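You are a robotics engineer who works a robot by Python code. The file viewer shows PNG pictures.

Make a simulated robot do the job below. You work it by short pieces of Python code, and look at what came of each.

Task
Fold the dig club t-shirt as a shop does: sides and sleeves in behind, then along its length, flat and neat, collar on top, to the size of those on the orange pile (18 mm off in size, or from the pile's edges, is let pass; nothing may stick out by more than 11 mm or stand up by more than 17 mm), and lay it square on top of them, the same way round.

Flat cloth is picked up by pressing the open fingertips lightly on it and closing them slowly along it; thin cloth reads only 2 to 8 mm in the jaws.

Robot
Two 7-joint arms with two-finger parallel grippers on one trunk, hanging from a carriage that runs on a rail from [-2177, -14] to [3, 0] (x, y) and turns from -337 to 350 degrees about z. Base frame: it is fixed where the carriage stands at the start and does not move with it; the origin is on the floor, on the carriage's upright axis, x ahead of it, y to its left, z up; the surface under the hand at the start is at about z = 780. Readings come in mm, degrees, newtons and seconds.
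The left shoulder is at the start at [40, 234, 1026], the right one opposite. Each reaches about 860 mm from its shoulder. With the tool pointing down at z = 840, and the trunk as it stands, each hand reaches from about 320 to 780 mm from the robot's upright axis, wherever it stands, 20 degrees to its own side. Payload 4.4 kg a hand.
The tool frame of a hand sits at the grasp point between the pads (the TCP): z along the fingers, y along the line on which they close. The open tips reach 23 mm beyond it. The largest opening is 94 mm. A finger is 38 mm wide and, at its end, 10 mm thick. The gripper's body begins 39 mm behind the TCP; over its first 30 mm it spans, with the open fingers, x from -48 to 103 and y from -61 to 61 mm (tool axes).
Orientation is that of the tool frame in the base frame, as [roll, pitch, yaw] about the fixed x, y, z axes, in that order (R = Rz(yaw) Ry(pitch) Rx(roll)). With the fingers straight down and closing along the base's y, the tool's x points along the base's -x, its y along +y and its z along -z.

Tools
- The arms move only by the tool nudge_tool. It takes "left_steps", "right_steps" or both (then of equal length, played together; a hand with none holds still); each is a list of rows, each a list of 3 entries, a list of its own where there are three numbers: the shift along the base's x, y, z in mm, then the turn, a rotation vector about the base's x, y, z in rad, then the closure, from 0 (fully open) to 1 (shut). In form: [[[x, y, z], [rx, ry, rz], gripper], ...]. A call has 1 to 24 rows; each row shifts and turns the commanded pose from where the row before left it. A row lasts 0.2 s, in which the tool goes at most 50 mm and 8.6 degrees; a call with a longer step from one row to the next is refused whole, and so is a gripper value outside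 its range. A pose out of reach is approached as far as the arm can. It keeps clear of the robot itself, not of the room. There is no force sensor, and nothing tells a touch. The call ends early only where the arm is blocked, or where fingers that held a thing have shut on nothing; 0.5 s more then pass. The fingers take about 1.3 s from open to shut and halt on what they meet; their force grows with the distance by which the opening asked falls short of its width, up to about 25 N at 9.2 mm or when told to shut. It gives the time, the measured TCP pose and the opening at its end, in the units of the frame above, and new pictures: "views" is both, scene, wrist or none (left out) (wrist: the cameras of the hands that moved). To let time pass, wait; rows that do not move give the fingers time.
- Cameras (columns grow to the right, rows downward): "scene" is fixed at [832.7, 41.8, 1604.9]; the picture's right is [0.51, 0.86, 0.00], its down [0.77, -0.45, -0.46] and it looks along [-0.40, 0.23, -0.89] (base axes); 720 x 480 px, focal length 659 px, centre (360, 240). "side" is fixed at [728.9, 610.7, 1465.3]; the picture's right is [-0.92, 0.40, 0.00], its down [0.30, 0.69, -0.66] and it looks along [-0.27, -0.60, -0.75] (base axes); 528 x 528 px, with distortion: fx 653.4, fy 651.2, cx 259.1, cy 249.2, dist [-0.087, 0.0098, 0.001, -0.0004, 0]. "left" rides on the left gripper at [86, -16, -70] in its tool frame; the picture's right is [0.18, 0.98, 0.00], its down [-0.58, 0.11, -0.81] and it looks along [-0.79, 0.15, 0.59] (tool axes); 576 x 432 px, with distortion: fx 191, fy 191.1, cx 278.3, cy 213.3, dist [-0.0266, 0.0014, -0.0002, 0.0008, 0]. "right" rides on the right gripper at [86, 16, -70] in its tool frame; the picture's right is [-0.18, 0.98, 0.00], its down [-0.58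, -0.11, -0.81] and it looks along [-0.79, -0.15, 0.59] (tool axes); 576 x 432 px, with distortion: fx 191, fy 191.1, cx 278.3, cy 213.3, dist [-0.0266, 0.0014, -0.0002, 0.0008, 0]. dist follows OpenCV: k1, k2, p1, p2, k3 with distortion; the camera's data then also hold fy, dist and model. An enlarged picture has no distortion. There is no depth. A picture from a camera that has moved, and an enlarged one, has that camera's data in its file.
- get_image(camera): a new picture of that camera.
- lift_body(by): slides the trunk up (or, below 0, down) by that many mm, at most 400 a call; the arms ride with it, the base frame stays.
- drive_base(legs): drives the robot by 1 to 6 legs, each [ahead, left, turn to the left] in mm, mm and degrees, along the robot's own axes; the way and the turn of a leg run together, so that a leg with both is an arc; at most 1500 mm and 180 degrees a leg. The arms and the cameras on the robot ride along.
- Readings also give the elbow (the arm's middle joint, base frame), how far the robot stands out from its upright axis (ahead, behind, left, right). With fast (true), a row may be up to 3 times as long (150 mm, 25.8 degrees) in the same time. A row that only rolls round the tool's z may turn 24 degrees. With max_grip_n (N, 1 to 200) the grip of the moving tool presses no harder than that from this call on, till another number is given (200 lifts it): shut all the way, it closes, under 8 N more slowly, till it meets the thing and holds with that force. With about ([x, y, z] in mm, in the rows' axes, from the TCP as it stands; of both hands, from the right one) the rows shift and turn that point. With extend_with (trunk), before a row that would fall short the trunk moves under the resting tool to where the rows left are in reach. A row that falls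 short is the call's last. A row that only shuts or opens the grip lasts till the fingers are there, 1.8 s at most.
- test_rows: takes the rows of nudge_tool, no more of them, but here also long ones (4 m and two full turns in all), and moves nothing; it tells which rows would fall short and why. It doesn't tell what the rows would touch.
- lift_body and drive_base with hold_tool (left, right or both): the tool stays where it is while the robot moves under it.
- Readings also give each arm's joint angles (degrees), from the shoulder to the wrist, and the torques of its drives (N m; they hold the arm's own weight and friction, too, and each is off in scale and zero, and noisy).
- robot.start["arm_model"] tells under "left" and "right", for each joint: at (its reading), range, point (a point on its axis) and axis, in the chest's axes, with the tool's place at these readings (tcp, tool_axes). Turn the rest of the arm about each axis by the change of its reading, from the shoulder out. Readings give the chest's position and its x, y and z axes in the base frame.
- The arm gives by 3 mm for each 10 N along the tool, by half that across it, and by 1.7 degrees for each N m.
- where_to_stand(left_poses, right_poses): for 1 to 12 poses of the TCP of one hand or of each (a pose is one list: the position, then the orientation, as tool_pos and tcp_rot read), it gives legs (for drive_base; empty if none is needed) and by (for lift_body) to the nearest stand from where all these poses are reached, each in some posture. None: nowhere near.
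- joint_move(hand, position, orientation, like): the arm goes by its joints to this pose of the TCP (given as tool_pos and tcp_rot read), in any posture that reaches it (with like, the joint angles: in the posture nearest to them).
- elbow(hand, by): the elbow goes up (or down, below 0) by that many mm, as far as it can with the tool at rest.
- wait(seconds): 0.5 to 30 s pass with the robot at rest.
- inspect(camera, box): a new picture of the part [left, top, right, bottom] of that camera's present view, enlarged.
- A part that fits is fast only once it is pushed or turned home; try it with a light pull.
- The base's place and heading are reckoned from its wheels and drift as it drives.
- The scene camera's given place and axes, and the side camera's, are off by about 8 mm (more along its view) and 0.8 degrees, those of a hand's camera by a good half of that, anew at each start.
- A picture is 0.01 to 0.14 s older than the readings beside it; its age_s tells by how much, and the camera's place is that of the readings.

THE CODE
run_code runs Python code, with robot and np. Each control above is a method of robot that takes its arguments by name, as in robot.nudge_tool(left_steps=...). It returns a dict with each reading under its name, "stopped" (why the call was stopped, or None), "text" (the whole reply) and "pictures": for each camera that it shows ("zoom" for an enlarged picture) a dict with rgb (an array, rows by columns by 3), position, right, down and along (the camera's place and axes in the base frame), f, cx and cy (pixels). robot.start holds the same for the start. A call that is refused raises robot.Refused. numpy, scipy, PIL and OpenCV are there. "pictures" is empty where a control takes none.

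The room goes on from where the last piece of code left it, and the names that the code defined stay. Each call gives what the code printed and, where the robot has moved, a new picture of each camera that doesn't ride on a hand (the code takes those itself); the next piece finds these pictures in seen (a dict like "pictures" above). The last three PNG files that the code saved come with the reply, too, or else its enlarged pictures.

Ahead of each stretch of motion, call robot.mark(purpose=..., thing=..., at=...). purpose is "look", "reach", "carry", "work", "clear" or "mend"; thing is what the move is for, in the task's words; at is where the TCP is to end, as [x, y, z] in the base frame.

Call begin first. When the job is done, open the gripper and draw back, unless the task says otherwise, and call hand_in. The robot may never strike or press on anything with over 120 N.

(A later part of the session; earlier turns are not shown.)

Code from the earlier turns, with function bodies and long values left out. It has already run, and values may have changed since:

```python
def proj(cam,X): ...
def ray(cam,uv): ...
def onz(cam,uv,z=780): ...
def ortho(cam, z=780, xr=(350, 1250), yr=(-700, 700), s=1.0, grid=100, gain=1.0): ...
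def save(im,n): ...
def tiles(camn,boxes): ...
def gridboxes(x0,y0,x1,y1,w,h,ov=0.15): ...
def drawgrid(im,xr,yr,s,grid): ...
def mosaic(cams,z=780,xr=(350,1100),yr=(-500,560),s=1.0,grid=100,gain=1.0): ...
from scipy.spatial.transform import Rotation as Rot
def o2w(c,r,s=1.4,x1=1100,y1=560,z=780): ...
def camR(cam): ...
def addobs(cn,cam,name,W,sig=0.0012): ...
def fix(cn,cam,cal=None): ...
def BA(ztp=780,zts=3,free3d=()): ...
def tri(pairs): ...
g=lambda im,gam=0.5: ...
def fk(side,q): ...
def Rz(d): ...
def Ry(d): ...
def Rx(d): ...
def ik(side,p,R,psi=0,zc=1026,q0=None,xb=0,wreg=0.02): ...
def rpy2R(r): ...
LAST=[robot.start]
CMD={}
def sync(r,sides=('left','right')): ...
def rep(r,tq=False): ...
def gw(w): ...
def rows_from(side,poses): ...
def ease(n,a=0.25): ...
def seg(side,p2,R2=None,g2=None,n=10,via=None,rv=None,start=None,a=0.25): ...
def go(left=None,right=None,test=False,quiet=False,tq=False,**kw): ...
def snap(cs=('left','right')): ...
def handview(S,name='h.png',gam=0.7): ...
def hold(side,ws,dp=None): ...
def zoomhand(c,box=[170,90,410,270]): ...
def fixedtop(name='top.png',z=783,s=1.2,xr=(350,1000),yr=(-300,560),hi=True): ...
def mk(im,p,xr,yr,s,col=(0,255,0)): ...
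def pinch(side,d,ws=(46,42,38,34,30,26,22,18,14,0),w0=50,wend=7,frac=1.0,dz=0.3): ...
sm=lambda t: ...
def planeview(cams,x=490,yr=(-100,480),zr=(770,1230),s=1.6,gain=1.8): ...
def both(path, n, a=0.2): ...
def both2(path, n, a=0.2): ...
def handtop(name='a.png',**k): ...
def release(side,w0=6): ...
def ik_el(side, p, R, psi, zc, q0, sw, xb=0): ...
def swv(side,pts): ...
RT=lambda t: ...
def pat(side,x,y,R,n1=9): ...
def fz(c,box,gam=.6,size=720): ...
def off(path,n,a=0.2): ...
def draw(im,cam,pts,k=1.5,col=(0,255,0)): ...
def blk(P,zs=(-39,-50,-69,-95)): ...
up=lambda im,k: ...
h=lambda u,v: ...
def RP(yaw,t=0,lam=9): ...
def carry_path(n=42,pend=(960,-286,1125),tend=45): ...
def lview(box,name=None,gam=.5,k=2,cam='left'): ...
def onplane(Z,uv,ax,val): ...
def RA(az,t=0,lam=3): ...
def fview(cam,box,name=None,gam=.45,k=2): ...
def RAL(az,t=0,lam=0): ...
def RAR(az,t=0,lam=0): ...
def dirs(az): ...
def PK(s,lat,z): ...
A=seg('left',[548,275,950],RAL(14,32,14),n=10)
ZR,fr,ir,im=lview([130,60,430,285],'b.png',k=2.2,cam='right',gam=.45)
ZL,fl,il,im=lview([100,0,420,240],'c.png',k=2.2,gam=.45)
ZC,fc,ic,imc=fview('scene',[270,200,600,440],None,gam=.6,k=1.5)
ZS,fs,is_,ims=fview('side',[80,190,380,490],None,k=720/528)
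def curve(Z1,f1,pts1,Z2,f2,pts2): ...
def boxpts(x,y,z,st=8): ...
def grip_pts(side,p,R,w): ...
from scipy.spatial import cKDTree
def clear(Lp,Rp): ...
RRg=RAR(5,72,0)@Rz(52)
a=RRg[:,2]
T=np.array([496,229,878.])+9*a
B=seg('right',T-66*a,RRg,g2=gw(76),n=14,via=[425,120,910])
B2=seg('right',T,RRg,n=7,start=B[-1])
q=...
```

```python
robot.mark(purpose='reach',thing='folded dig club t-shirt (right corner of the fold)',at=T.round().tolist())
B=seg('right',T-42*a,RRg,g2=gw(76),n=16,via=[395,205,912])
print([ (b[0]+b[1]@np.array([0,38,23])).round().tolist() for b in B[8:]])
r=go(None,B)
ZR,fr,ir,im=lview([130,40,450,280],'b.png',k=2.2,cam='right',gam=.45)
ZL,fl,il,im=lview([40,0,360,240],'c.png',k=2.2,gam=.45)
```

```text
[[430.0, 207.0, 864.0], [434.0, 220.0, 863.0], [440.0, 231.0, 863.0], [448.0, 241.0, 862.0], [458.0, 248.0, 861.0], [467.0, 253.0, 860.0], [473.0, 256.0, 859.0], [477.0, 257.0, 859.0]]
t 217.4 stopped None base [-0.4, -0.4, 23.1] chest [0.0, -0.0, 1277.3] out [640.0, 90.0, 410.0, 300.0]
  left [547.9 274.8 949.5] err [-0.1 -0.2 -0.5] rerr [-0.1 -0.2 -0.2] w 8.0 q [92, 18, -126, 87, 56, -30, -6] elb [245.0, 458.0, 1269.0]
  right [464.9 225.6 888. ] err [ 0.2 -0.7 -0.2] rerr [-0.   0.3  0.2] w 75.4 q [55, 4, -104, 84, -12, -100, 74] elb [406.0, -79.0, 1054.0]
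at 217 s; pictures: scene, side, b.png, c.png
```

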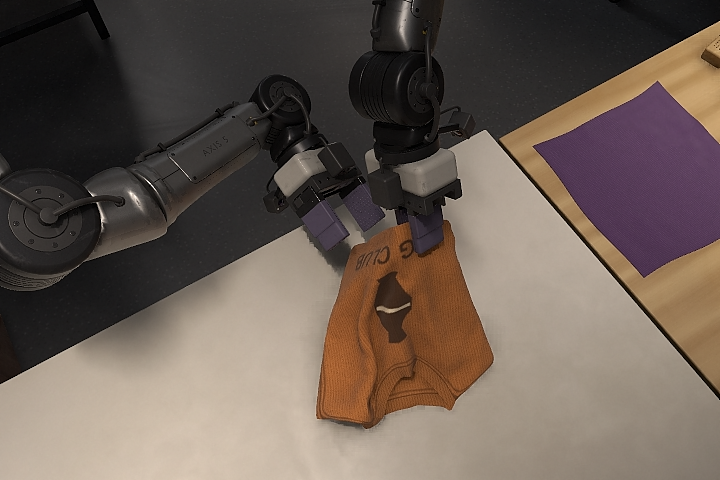

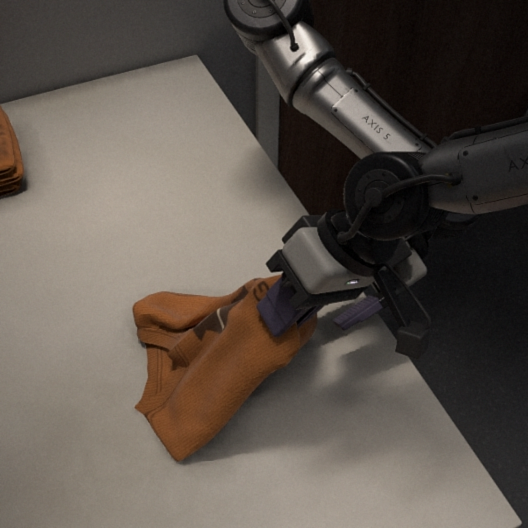

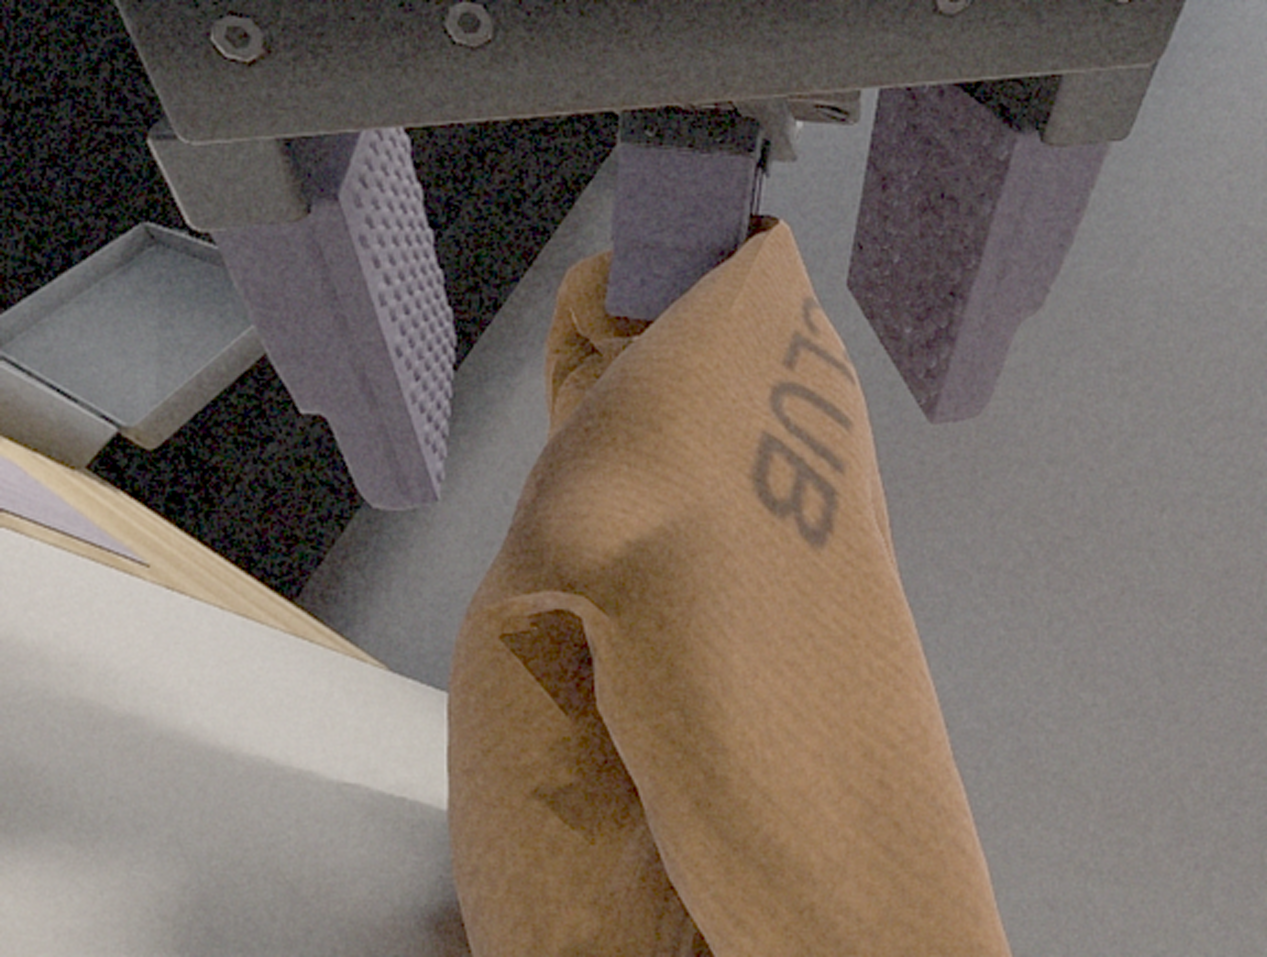

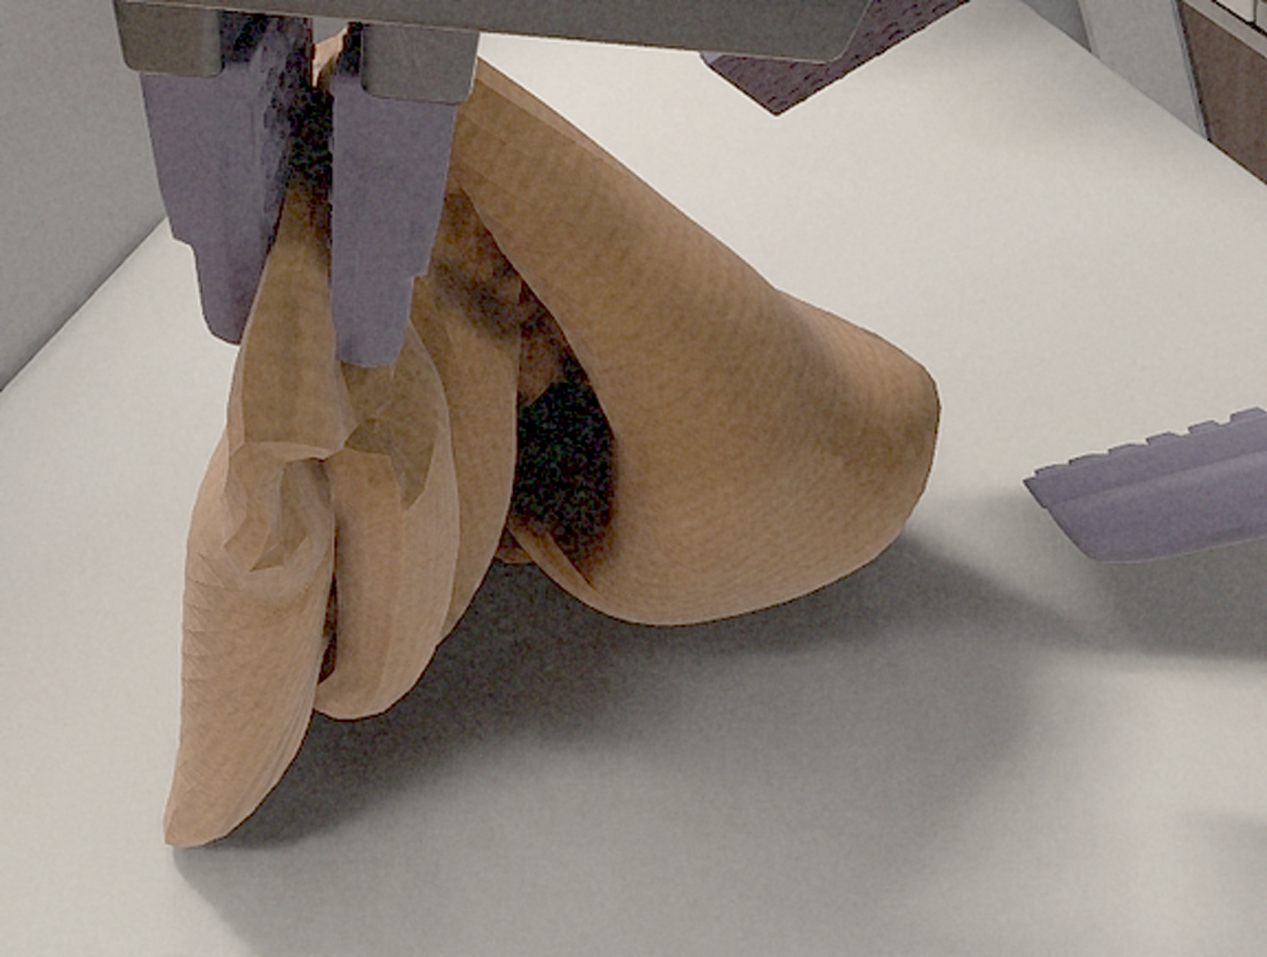

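```python
B=seg('right',T-4*a,RRg,n=6)
p=B[-1][0]
B+=[(p,RRg,gw(w)) for w in (64,52,41,31,21,0,0)]
r=go(None,B)
ZR,fr,ir,im=lview([130,40,450,280],'b.png',k=2.2,cam='right',gam=.45)
ZL,fl,il,im=lview([40,0,360,240],'c.png',k=2.2,gam=.45)
ZC,fc,ic,imc=fview('scene',[290,180,500,320],'a.png',gam=.6,k=1.7)
```

```text
t 227.7 stopped None base [-0.4, -0.4, 23.1] chest [0.0, -0.0, 1277.3] out [640.0, 90.0, 410.0, 300.0]
  left [547.9 274.9 949.4] err [-0.1 -0.1 -0.6] rerr [-0.1 -0.2 -0.2] w 8.0 q [92, 18, -126, 87, 55, -30, -6] elb [245.0, 457.0, 1269.0]
  right [501. 228. 876.] err [ 0.3 -1.4 -0.5] rerr [-0.1  0.3  0.2] w 4.6 q [55, 5, -103, 78, -12, -94, 75] elb [408.0, -80.0, 1056.0]
at 228 s; pictures: scene, side, b.png, c.png, a.png
```

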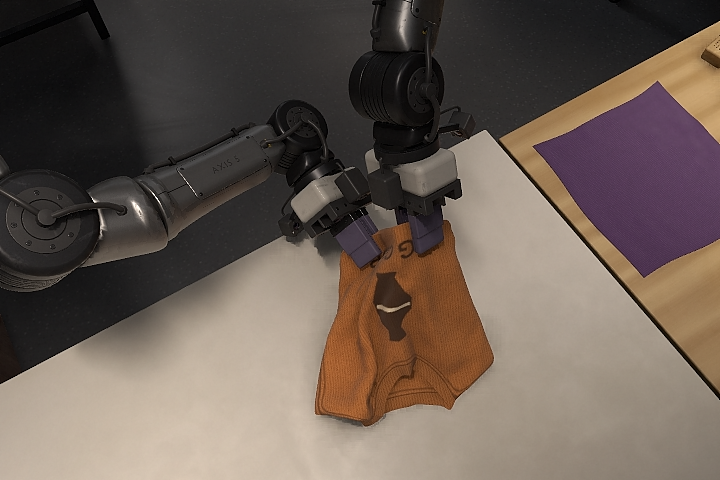

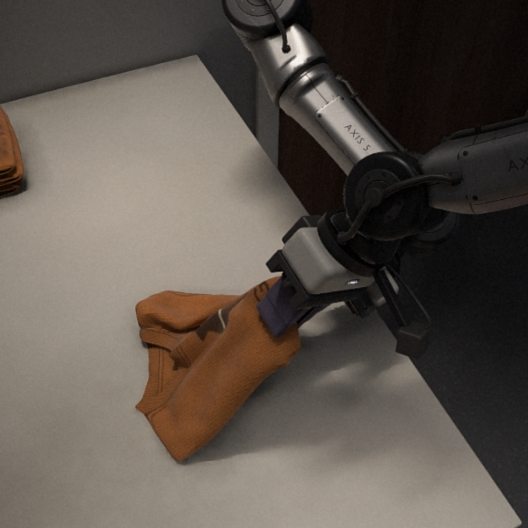

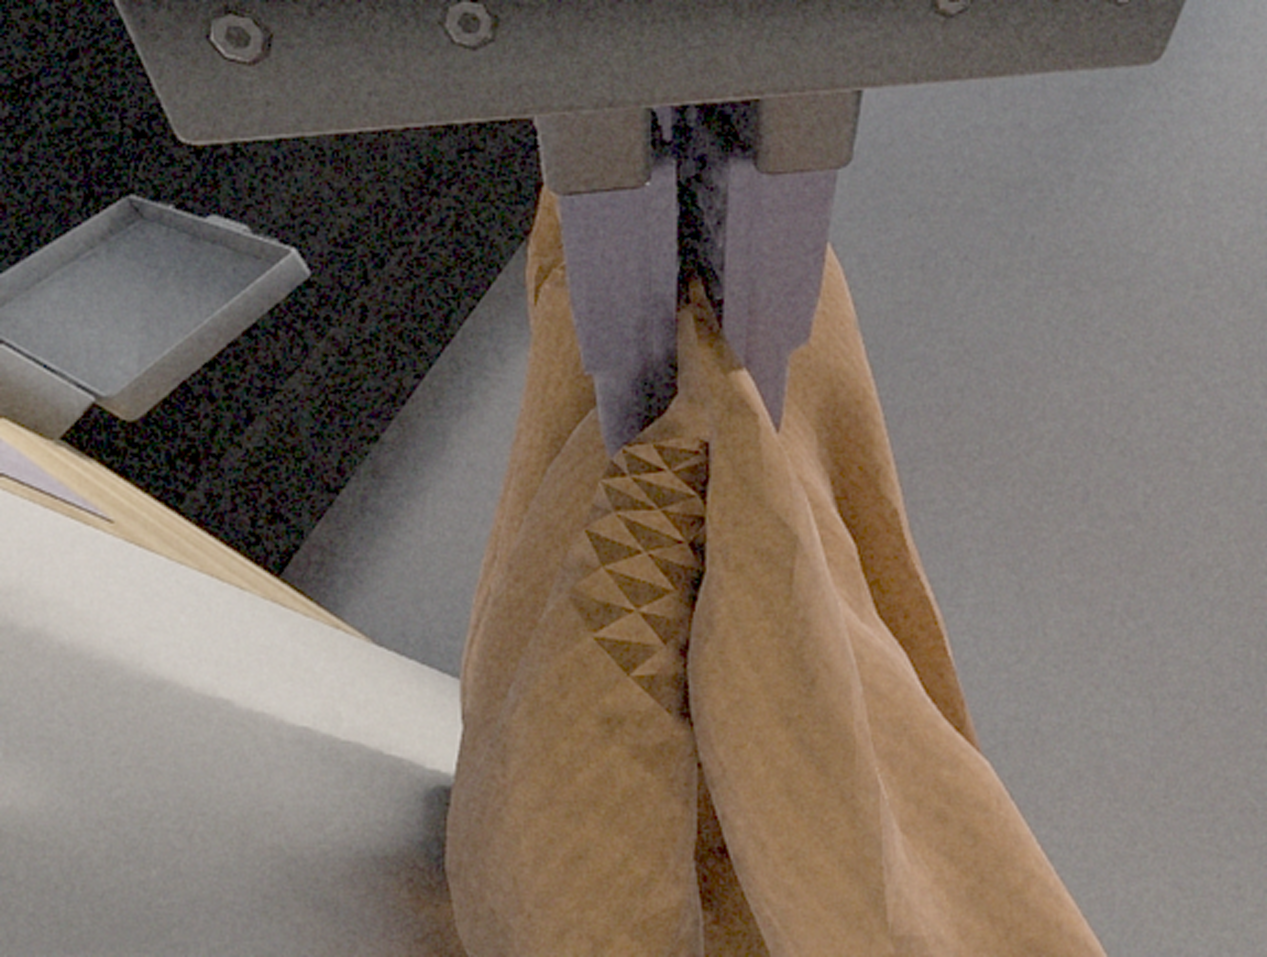

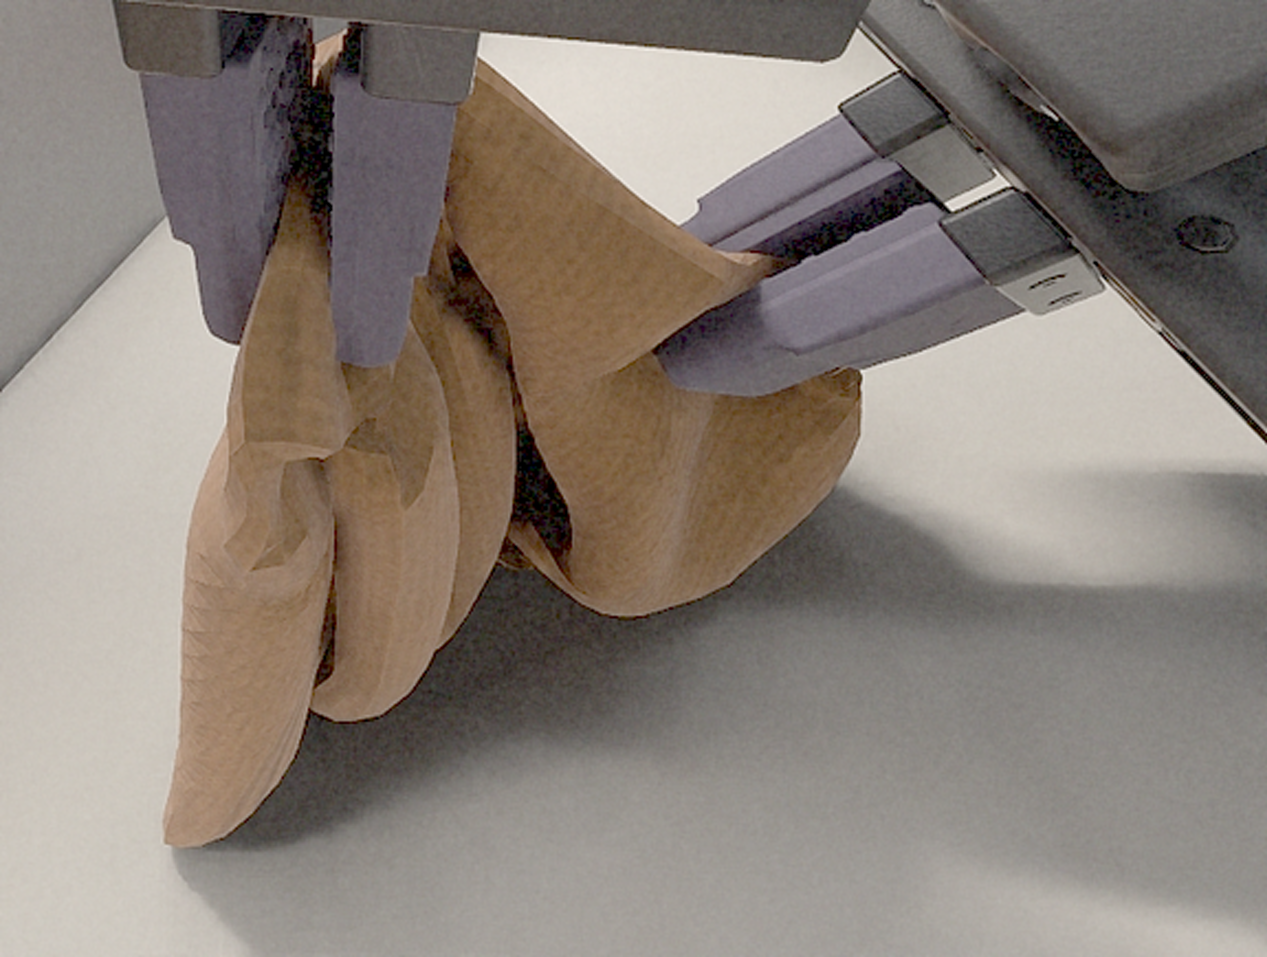

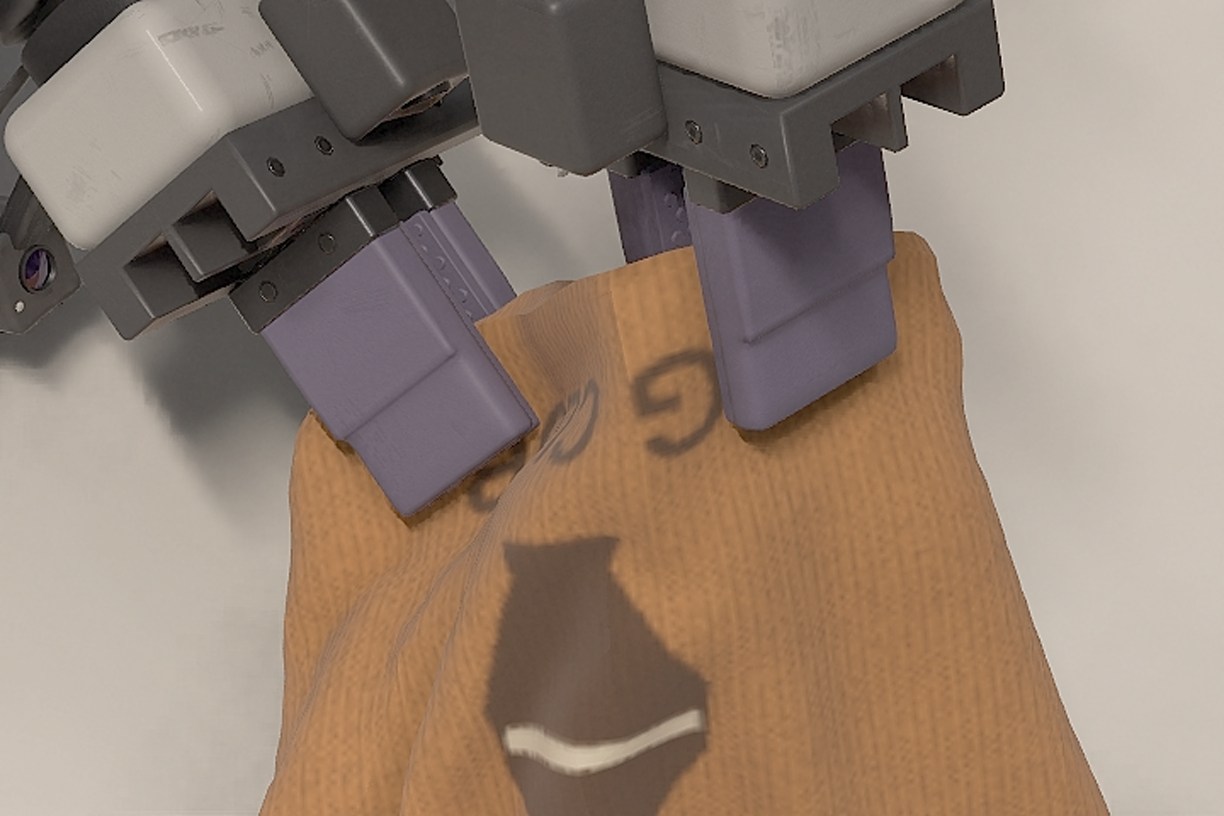

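```python
def pair(c,az,t,half=54,lam=8):
    d_,l_=dirs(az); c=np.array(c,float)
    return (c+half*l_,RAL(az,t,lam),1.0),(c-half*l_,RAR(az,t,-lam),1.0)
Lf,Rf=pair([625,205,1068],3,10)
print(clear(Lf,Rf))
n=20
A=seg('left',Lf[0],Lf[1],n=n,via=[570,275,975])
# right: swing round the left grip at a distance that never exceeds 108
s=ease(n,0.25); r0=CMD['right'][0]-CMD['left'][0]; r1=Rf[0]-Lf[0]
rv=Rot.from_matrix(Rf[1]@CMD['right'][1].T).as_rotvec(); B=[]
for k,a_ in zip(s,A):
    kk=min(1,k/0.75); kk=kk*(2-kk)*0.5+kk*0.5
    v=(1-kk)*r0/np.linalg.norm(r0)+kk*r1/np.linalg.norm(r1); v=v/np.linalg.norm(v)*((1-kk)*np.linalg.norm(r0)+kk*np.linalg.norm(r1))
    B.append((a_[0]+v,Rot.from_rotvec(rv*k).as_matrix()@CMD['right'][1],1.0))
ql=np.array(LAST[0]['left_joint angles']);qr=np.array(LAST[0]['right_joint angles'])
for i in range(n):
    ql,el,pl_=ik('left',A[i][0],A[i][1],23.1,1276,ql); qr,er,pr=ik('right',B[i][0],B[i][1],23.1,1276,qr)
    if i%2: print(i,A[i][0].round(),B[i][0].round(),clear(A[i],B[i]),round(el,1),round(er,1),qr.round(),pr[3].round())
go(A,B,test=True)
```

```text
(25.5, 1040.9, 1040.9)
1 [550. 275. 952.] [505. 222. 881.] (16.6, 801.0, 923.1) 0.0 0.0 [  56.    7. -103.   81.  -10.  -93.   72.] [ 417.  -91. 1061.]
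3 [554. 275. 958.] [515. 207. 894.] (19.1, 823.4, 928.8) 0.0 0.0 [  59.   11. -102.   88.   -5.  -89.   67.] [ 437. -117. 1077.]
5 [561. 274. 967.] [532. 188. 918.] (21.7, 860.0, 938.3) 0.0 0.0 [  63.   17. -101.   94.    4.  -84.   60.] [ 459. -149. 1105.]
7 [569. 273. 979.] [551. 175. 945.] (29.1, 900.9, 949.8) 0.0 0.0 [ 68.  22. -99.  98.  15. -79.  50.] [ 476. -173. 1136.]
9 [578. 271. 992.] [570. 167. 972.] (28.1, 941.0, 963.4) 0.0 0.0 [ 72.  25. -97.  99.  27. -74.  40.] [ 488. -190. 1166.]
11 [ 587.  269. 1007.] [587. 162. 999.] (25.3, 968.0, 979.1) 0.0 0.0 [ 77.  27. -95.  97.  41. -70.  27.] [ 495. -198. 1193.]
13 [ 597.  266. 1025.] [ 603.  158. 1024.] (25.4, 994.3, 996.8) 0.0 0.0 [ 80.  28. -94.  93.  55. -70.  13.] [ 500. -200. 1215.]
15 [ 609.  263. 1044.] [ 614.  155. 1044.] (25.5, 1015.3, 1016.7) 0.0 0.0 [ 82.  27. -92.  88.  67. -72.  -0.] [ 502. -196. 1229.]
17 [ 618.  260. 1060.] [ 623.  152. 1060.] (25.5, 1032.4, 1032.9) 0.0 0.0 [ 84.  26. -90.  83.  75. -75. -10.] [ 502. -189. 1239.]
19 [ 622.  259. 1068.] [ 628.  151. 1068.] (25.5, 1040.9, 1040.9) 0.0 0.0 [ 85.  25. -90.  80.  78. -77. -15.] [ 503. -184. 1243.]
max step [(np.float64(11.6), np.float64(1.5)), (np.float64(17.8), np.float64(4.6))]
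every row is in reach
at 228 s; pictures: scene, side
```

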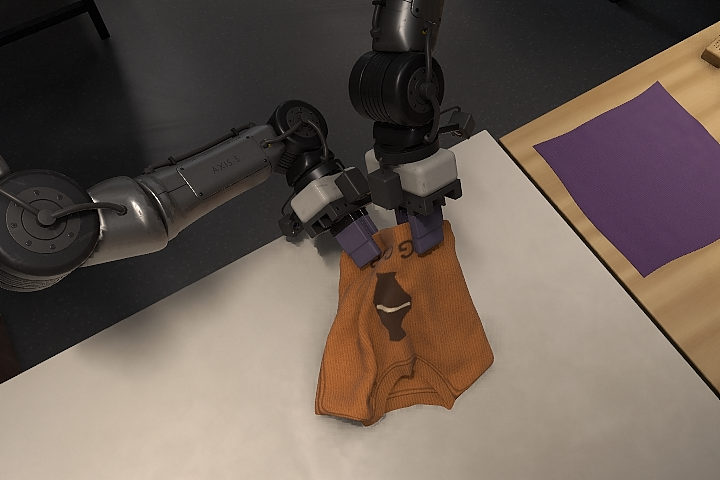

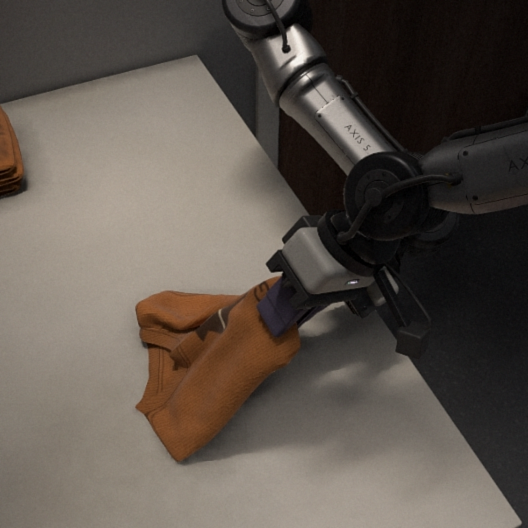

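```python
Lf,Rf=pair([625,205,1068],3,10,half=55,lam=5)
print(clear(Lf,Rf))
A=seg('left',Lf[0],Lf[1],n=n,via=[570,275,975])
r1=Rf[0]-Lf[0]; rv=Rot.from_matrix(Rf[1]@CMD['right'][1].T).as_rotvec(); B=[]
for k,a_ in zip(s,A):
    kk=min(1,k/0.75); kk=kk*(2-kk)*0.5+kk*0.5
    v=(1-kk)*r0/np.linalg.norm(r0)+kk*r1/np.linalg.norm(r1); v=v/np.linalg.norm(v)*((1-kk)*np.linalg.norm(r0)+kk*np.linalg.norm(r1))
    B.append((a_[0]+v,Rot.from_rotvec(rv*k).as_matrix()@CMD['right'][1],1.0))
print(min(clear(x,y)[0] for x,y in zip(A,B)), robot.test_rows(left_steps=rows_from('left',A),right_steps=rows_from('right',B))['text'])
robot.mark(purpose='mend',thing='folded dig club t-shirt (hang it out smooth from both hands)',at=[628,150,1068])
r=go(A,B,tq=True)
S=snap(); handview(S,'h.png',gam=.55)
ZC,fc,ic,imc=fview('scene',[230,150,620,480],None,gam=.55,k=1.5)
ZS,fs,is_,ims=fview('side',[30,100,400,470],None,k=720/528)
save(np.hstack([imc,ims]),'a.png')
```

```text
(14.4, 1041.7, 1041.7)
14.4 every row is in reach
t 232.2 stopped None base [-0.4, -0.4, 23.1] chest [-0.1, -0.0, 1277.9] out [720.0, 90.0, 310.0, 430.0]
  left [ 622.3  259.7 1067.9] err [ 0.2 -0.2 -0.1] rerr [-0.4 -0.3 -0.3] w 7.8 q [95, 4, -113, 54, 108, -64, -64] elb [291.0, 375.0, 1301.0]
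    tq [28.42, 0.85, 6.57, -2.53, 0.07, 0.2, -0.03]
  right [ 627.5  149.  1067.6] err [-0.4 -1.1 -0.4] rerr [-0.   0.1 -0.2] w 4.5 q [86, 24, -91, 79, 78, -79, -14] elb [502.9, -178.0, 1250.0]
    tq [25.27, 0.71, 8.81, 0.4, -0.22, 0.17, -0.3]
at 233 s; pictures: scene, side, h.png, a.png
```

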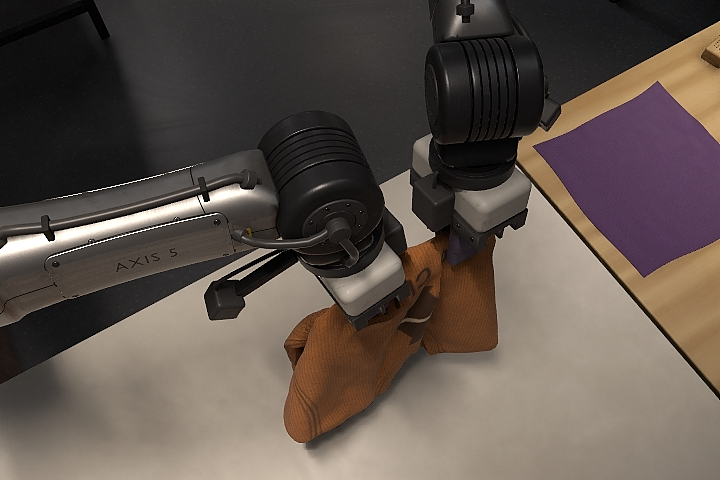

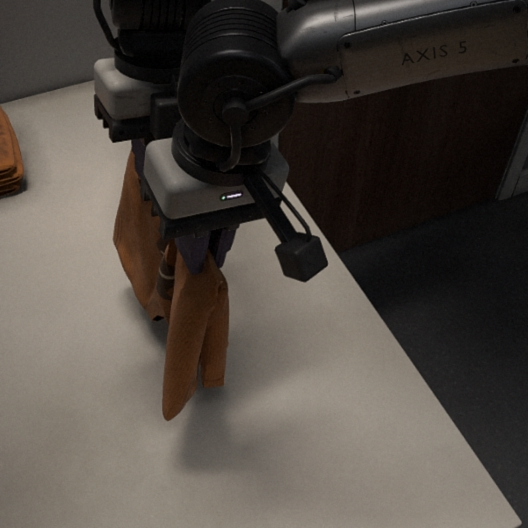

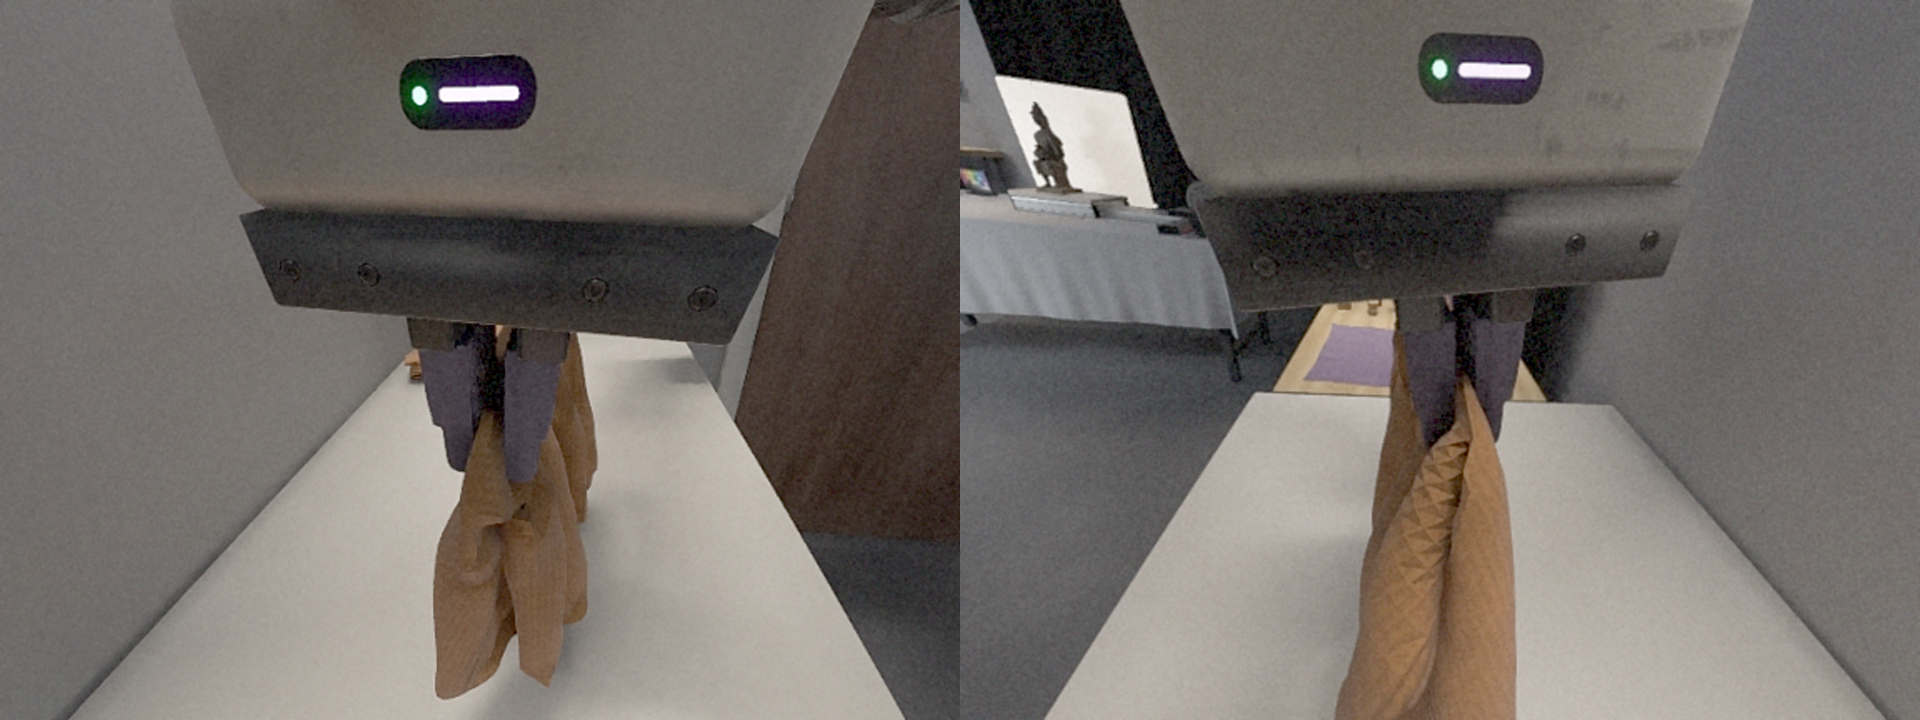

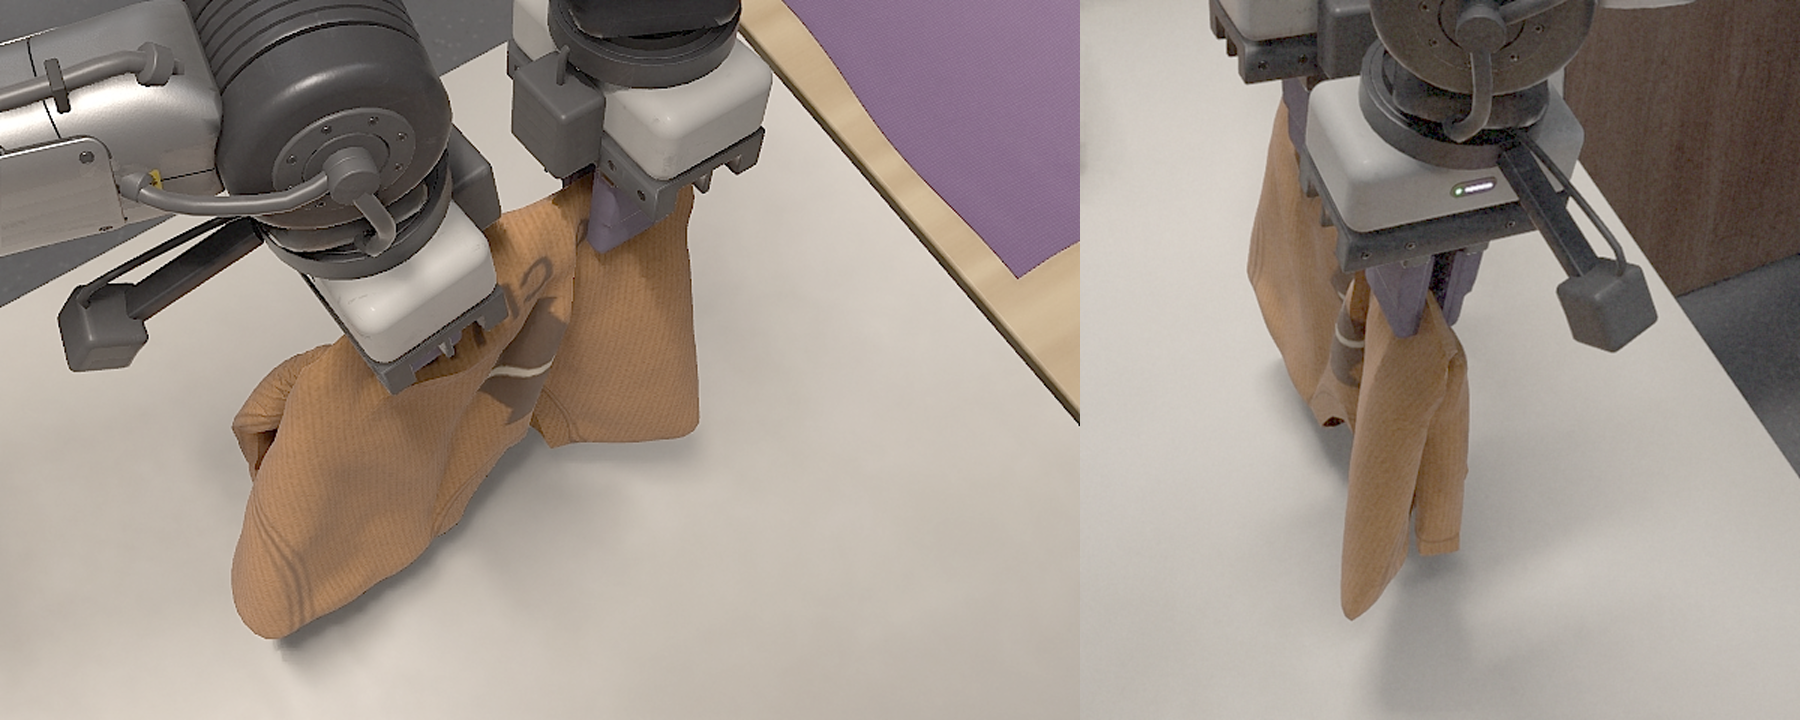

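```python
ZC,fc,ic,imc=fview('scene',[260,250,530,460],'a.png',gam=.5,k=2)
ZR,fr,ir,imr=lview([200,0,400,220],None,k=2.2,cam='right',gam=.45)
ZL,fl,il,iml=lview([190,0,370,220],None,k=2.2,gam=.45)
save(imr,'b.png');save(iml,'c.png')
```

```text
at 233 s; pictures: a.png, b.png, c.png
```

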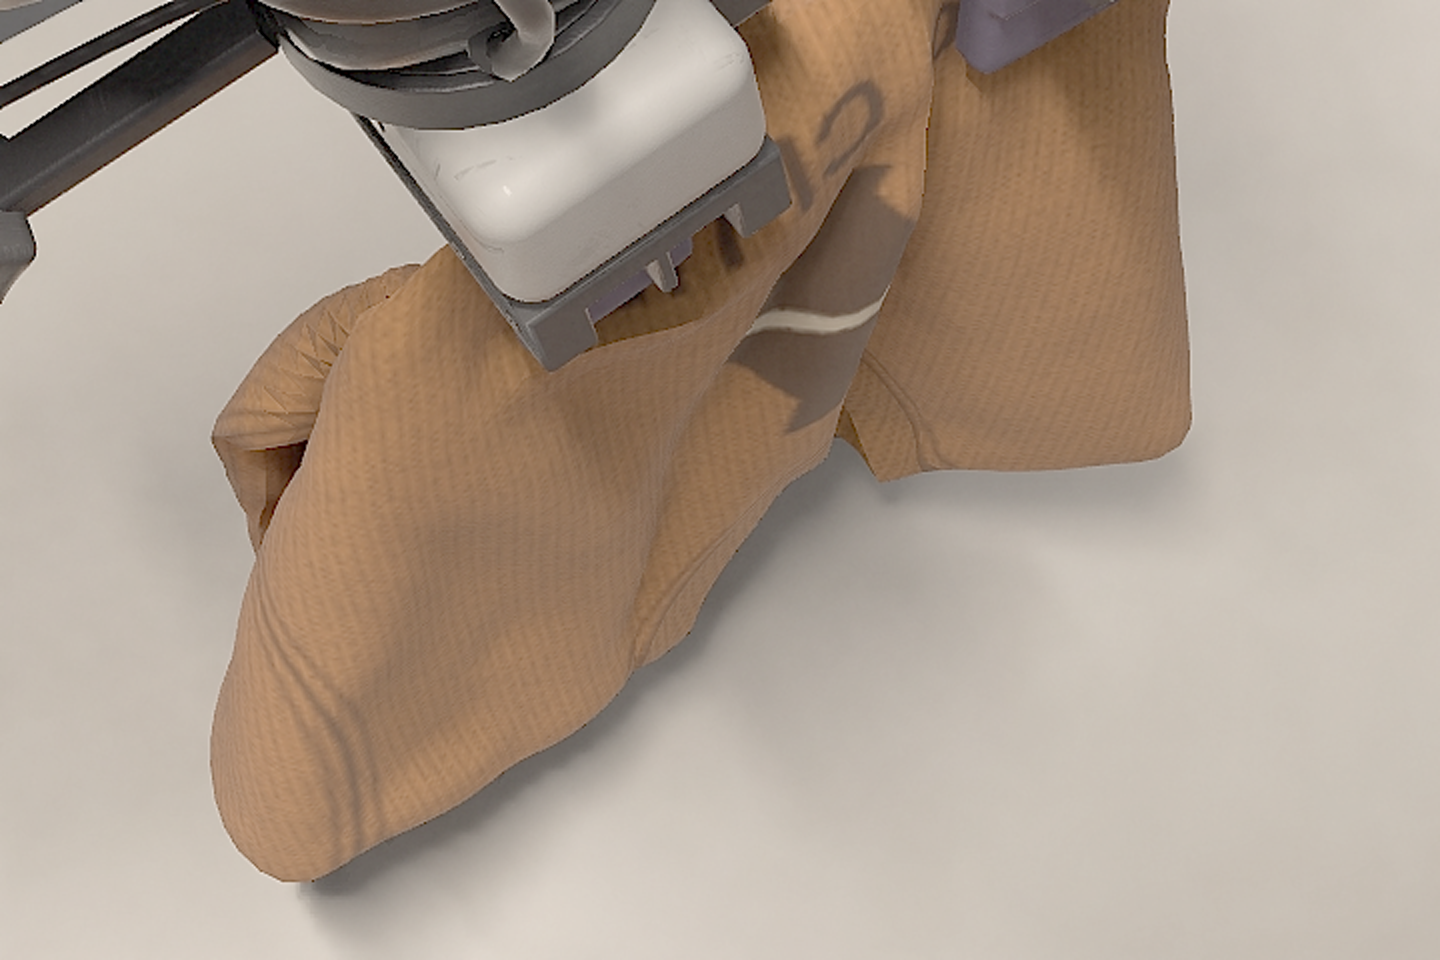

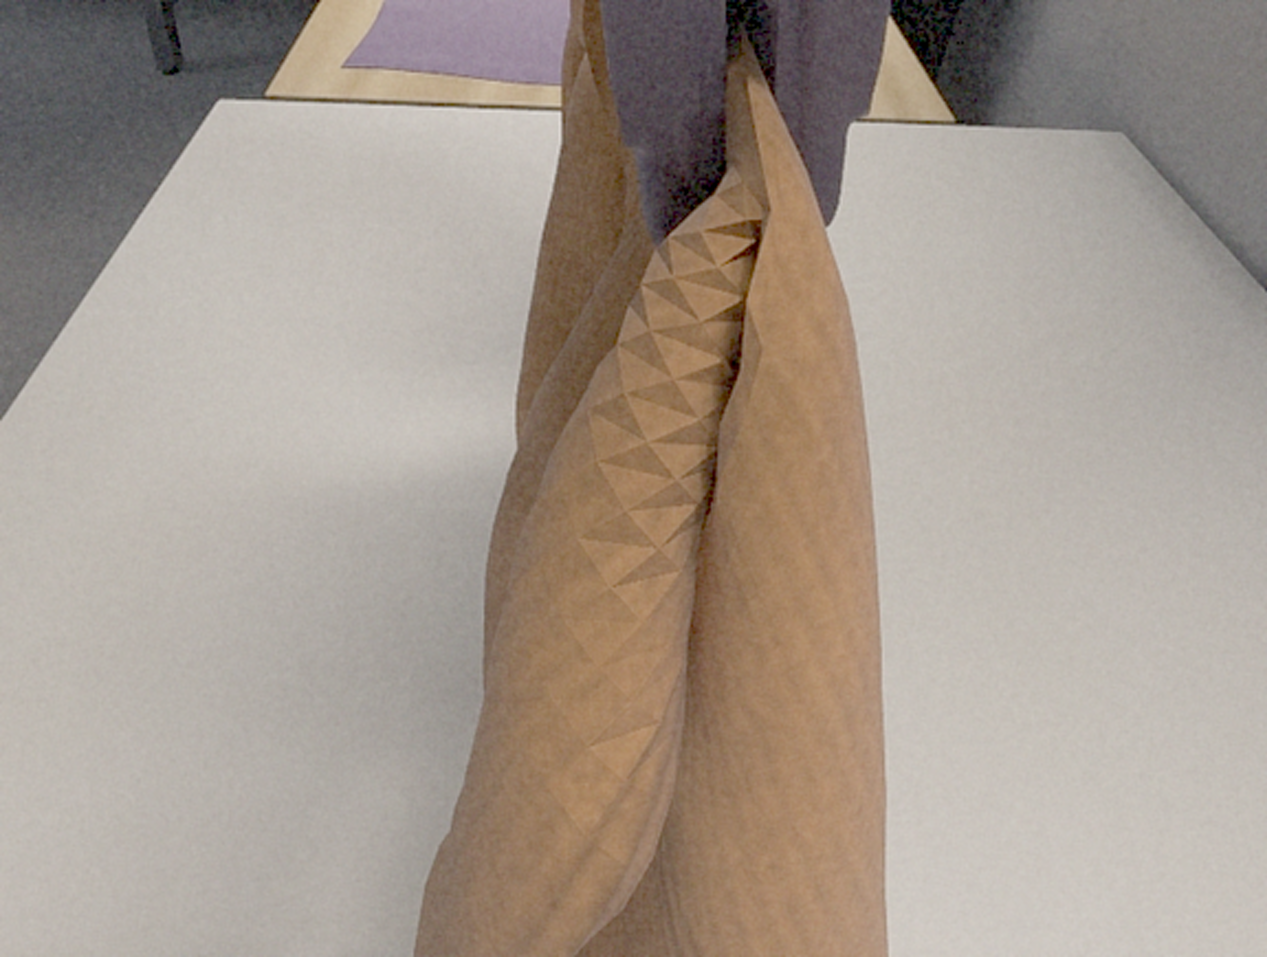

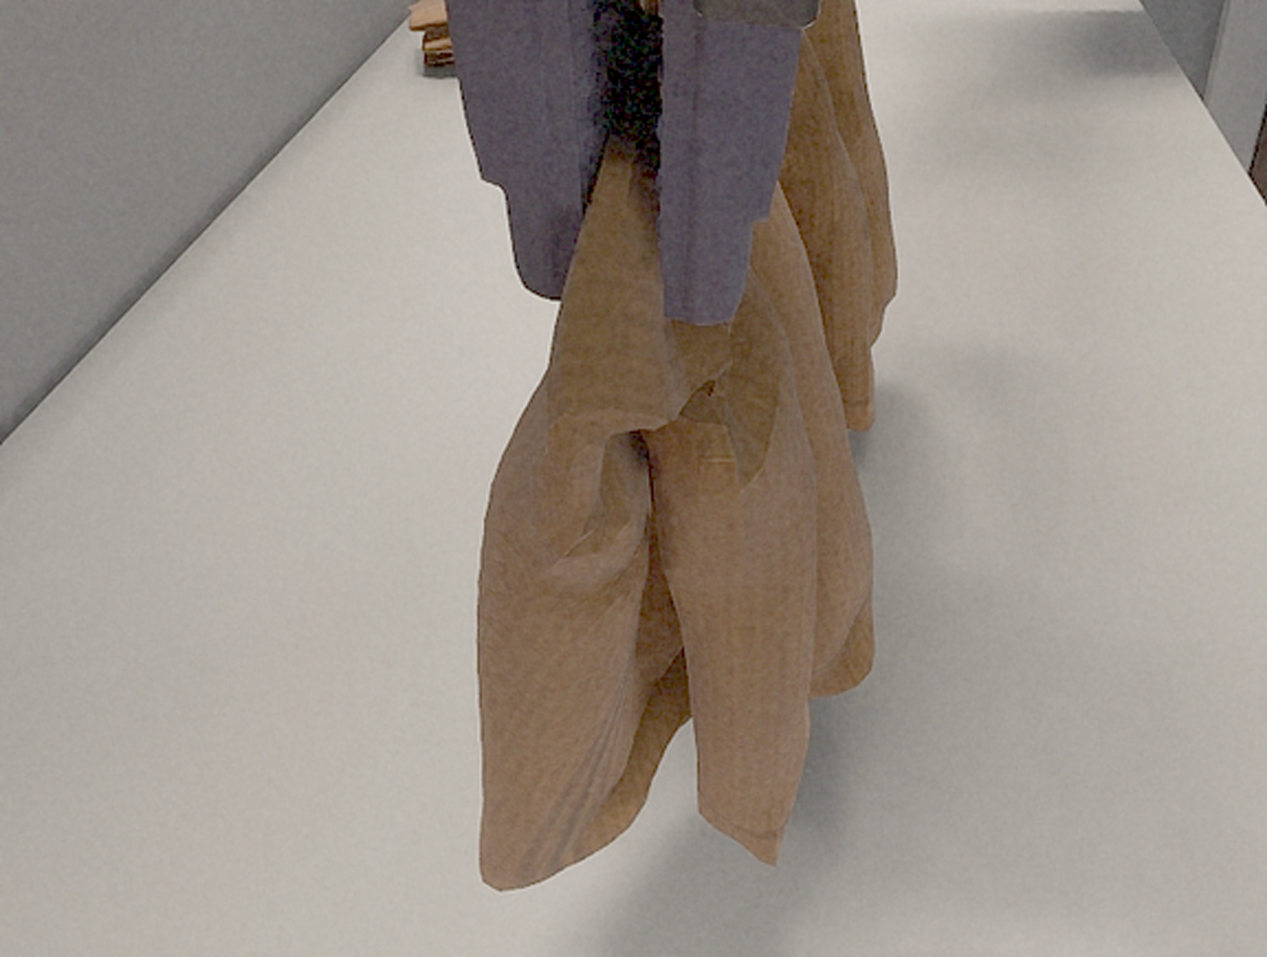

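```python
def pairpath(keys,ns,a=0.25):
    # keys: (centre, az, tilt, half, lam, via or None)
    A=[];B=[]
    for k0,k1,n in zip(keys[:-1],keys[1:],ns):
        for s in ease(n,a):
            c0,c1=np.array(k0[0],float),np.array(k1[0],float)
            c=c0+(c1-c0)*s if k1[5] is None else (1-s)**2*c0+2*s*(1-s)*np.array(k1[5],float)+s*s*c1
            v=[k0[j]+(k1[j]-k0[j])*s for j in (1,2,3,4)]
            L_,R_=pair(c,*v); A.append(L_);B.append(R_)
    return A,B
keys=[([625,205,1068],3,10,55,5,None),([540,-60,1075],90,-5,55,5,[600,60,1085]),([540,172,815],90,-38,55,5,[540,95,925]),
      ([540,-105,808],90,0,80,0,[540,30,950]),([540,150,1000],90,0,80,0,[540,-30,960]),([540,385,812],90,-25,80,0,[540,330,960])]
A,B=pairpath(keys,[8,6,6,5,5])
def simul(A,B,psi,zc,verbose=False):
    ql=np.array(LAST[0]['left_joint angles']);qr=np.array(LAST[0]['right_joint angles'])
    ch=LAST[0]['robot x, y, heading'][2]; z0=LAST[0]['chest position'][2]
    for k in (0.33,0.66,1):
        ql,_,_=ik('left',*CMD['left'],ch+(psi-ch)*k,z0+(zc-z0)*k,ql); qr,_,_=ik('right',*CMD['right'],ch+(psi-ch)*k,z0+(zc-z0)*k,qr)
    out=[]
    for i,(a_,b_) in enumerate(zip(A,B)):
        ql,el,pl_=ik('left',a_[0],a_[1],psi,zc,ql); qr,er,pr=ik('right',b_[0],b_[1],psi,zc,qr)
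        out.append((el,er,pr[3][1],ql[3],qr[3]))
        if verbose: print(i,a_[0].round(),ql.round().astype(int),round(el,1),pl_[3].round(),'|',b_[0].round(),qr.round().astype(int),round(er,1),pr[3].round())
    return np.array(out)
for psi,zc in ((23,1150),(30,1150),(30,1080),(36,1120),(36,1200)):
    o=simul(A,B,psi,zc); print(psi,zc,'errL',np.where(o[:,0]>1)[0],'errR',np.where(o[:,1]>1)[0],o[:,1].max().round(),'elb y',o[:,2].min().round(),o[:,2].argmin())
```

```text
23 1150 errL [19 20] errR [13 27 28 29] 101.0 elb y -368.0 19
30 1150 errL [ 6  7 18 19 20 21] errR [27 28 29] 80.0 elb y -372.0 19
30 1080 errL [ 6  7 18 19 20 21] errR [27 28 29] 70.0 elb y -384.0 19
36 1120 errL [ 0  4  5  6  7  8 17 18 19 20 21] errR [28 29] 58.0 elb y -378.0 19
36 1200 errL [ 4  5  6  7  8 17 18 19 20 21] errR [27 28 29] 73.0 elb y -356.0 19
at 233 s; pictures: none, as the robot has not moved
```

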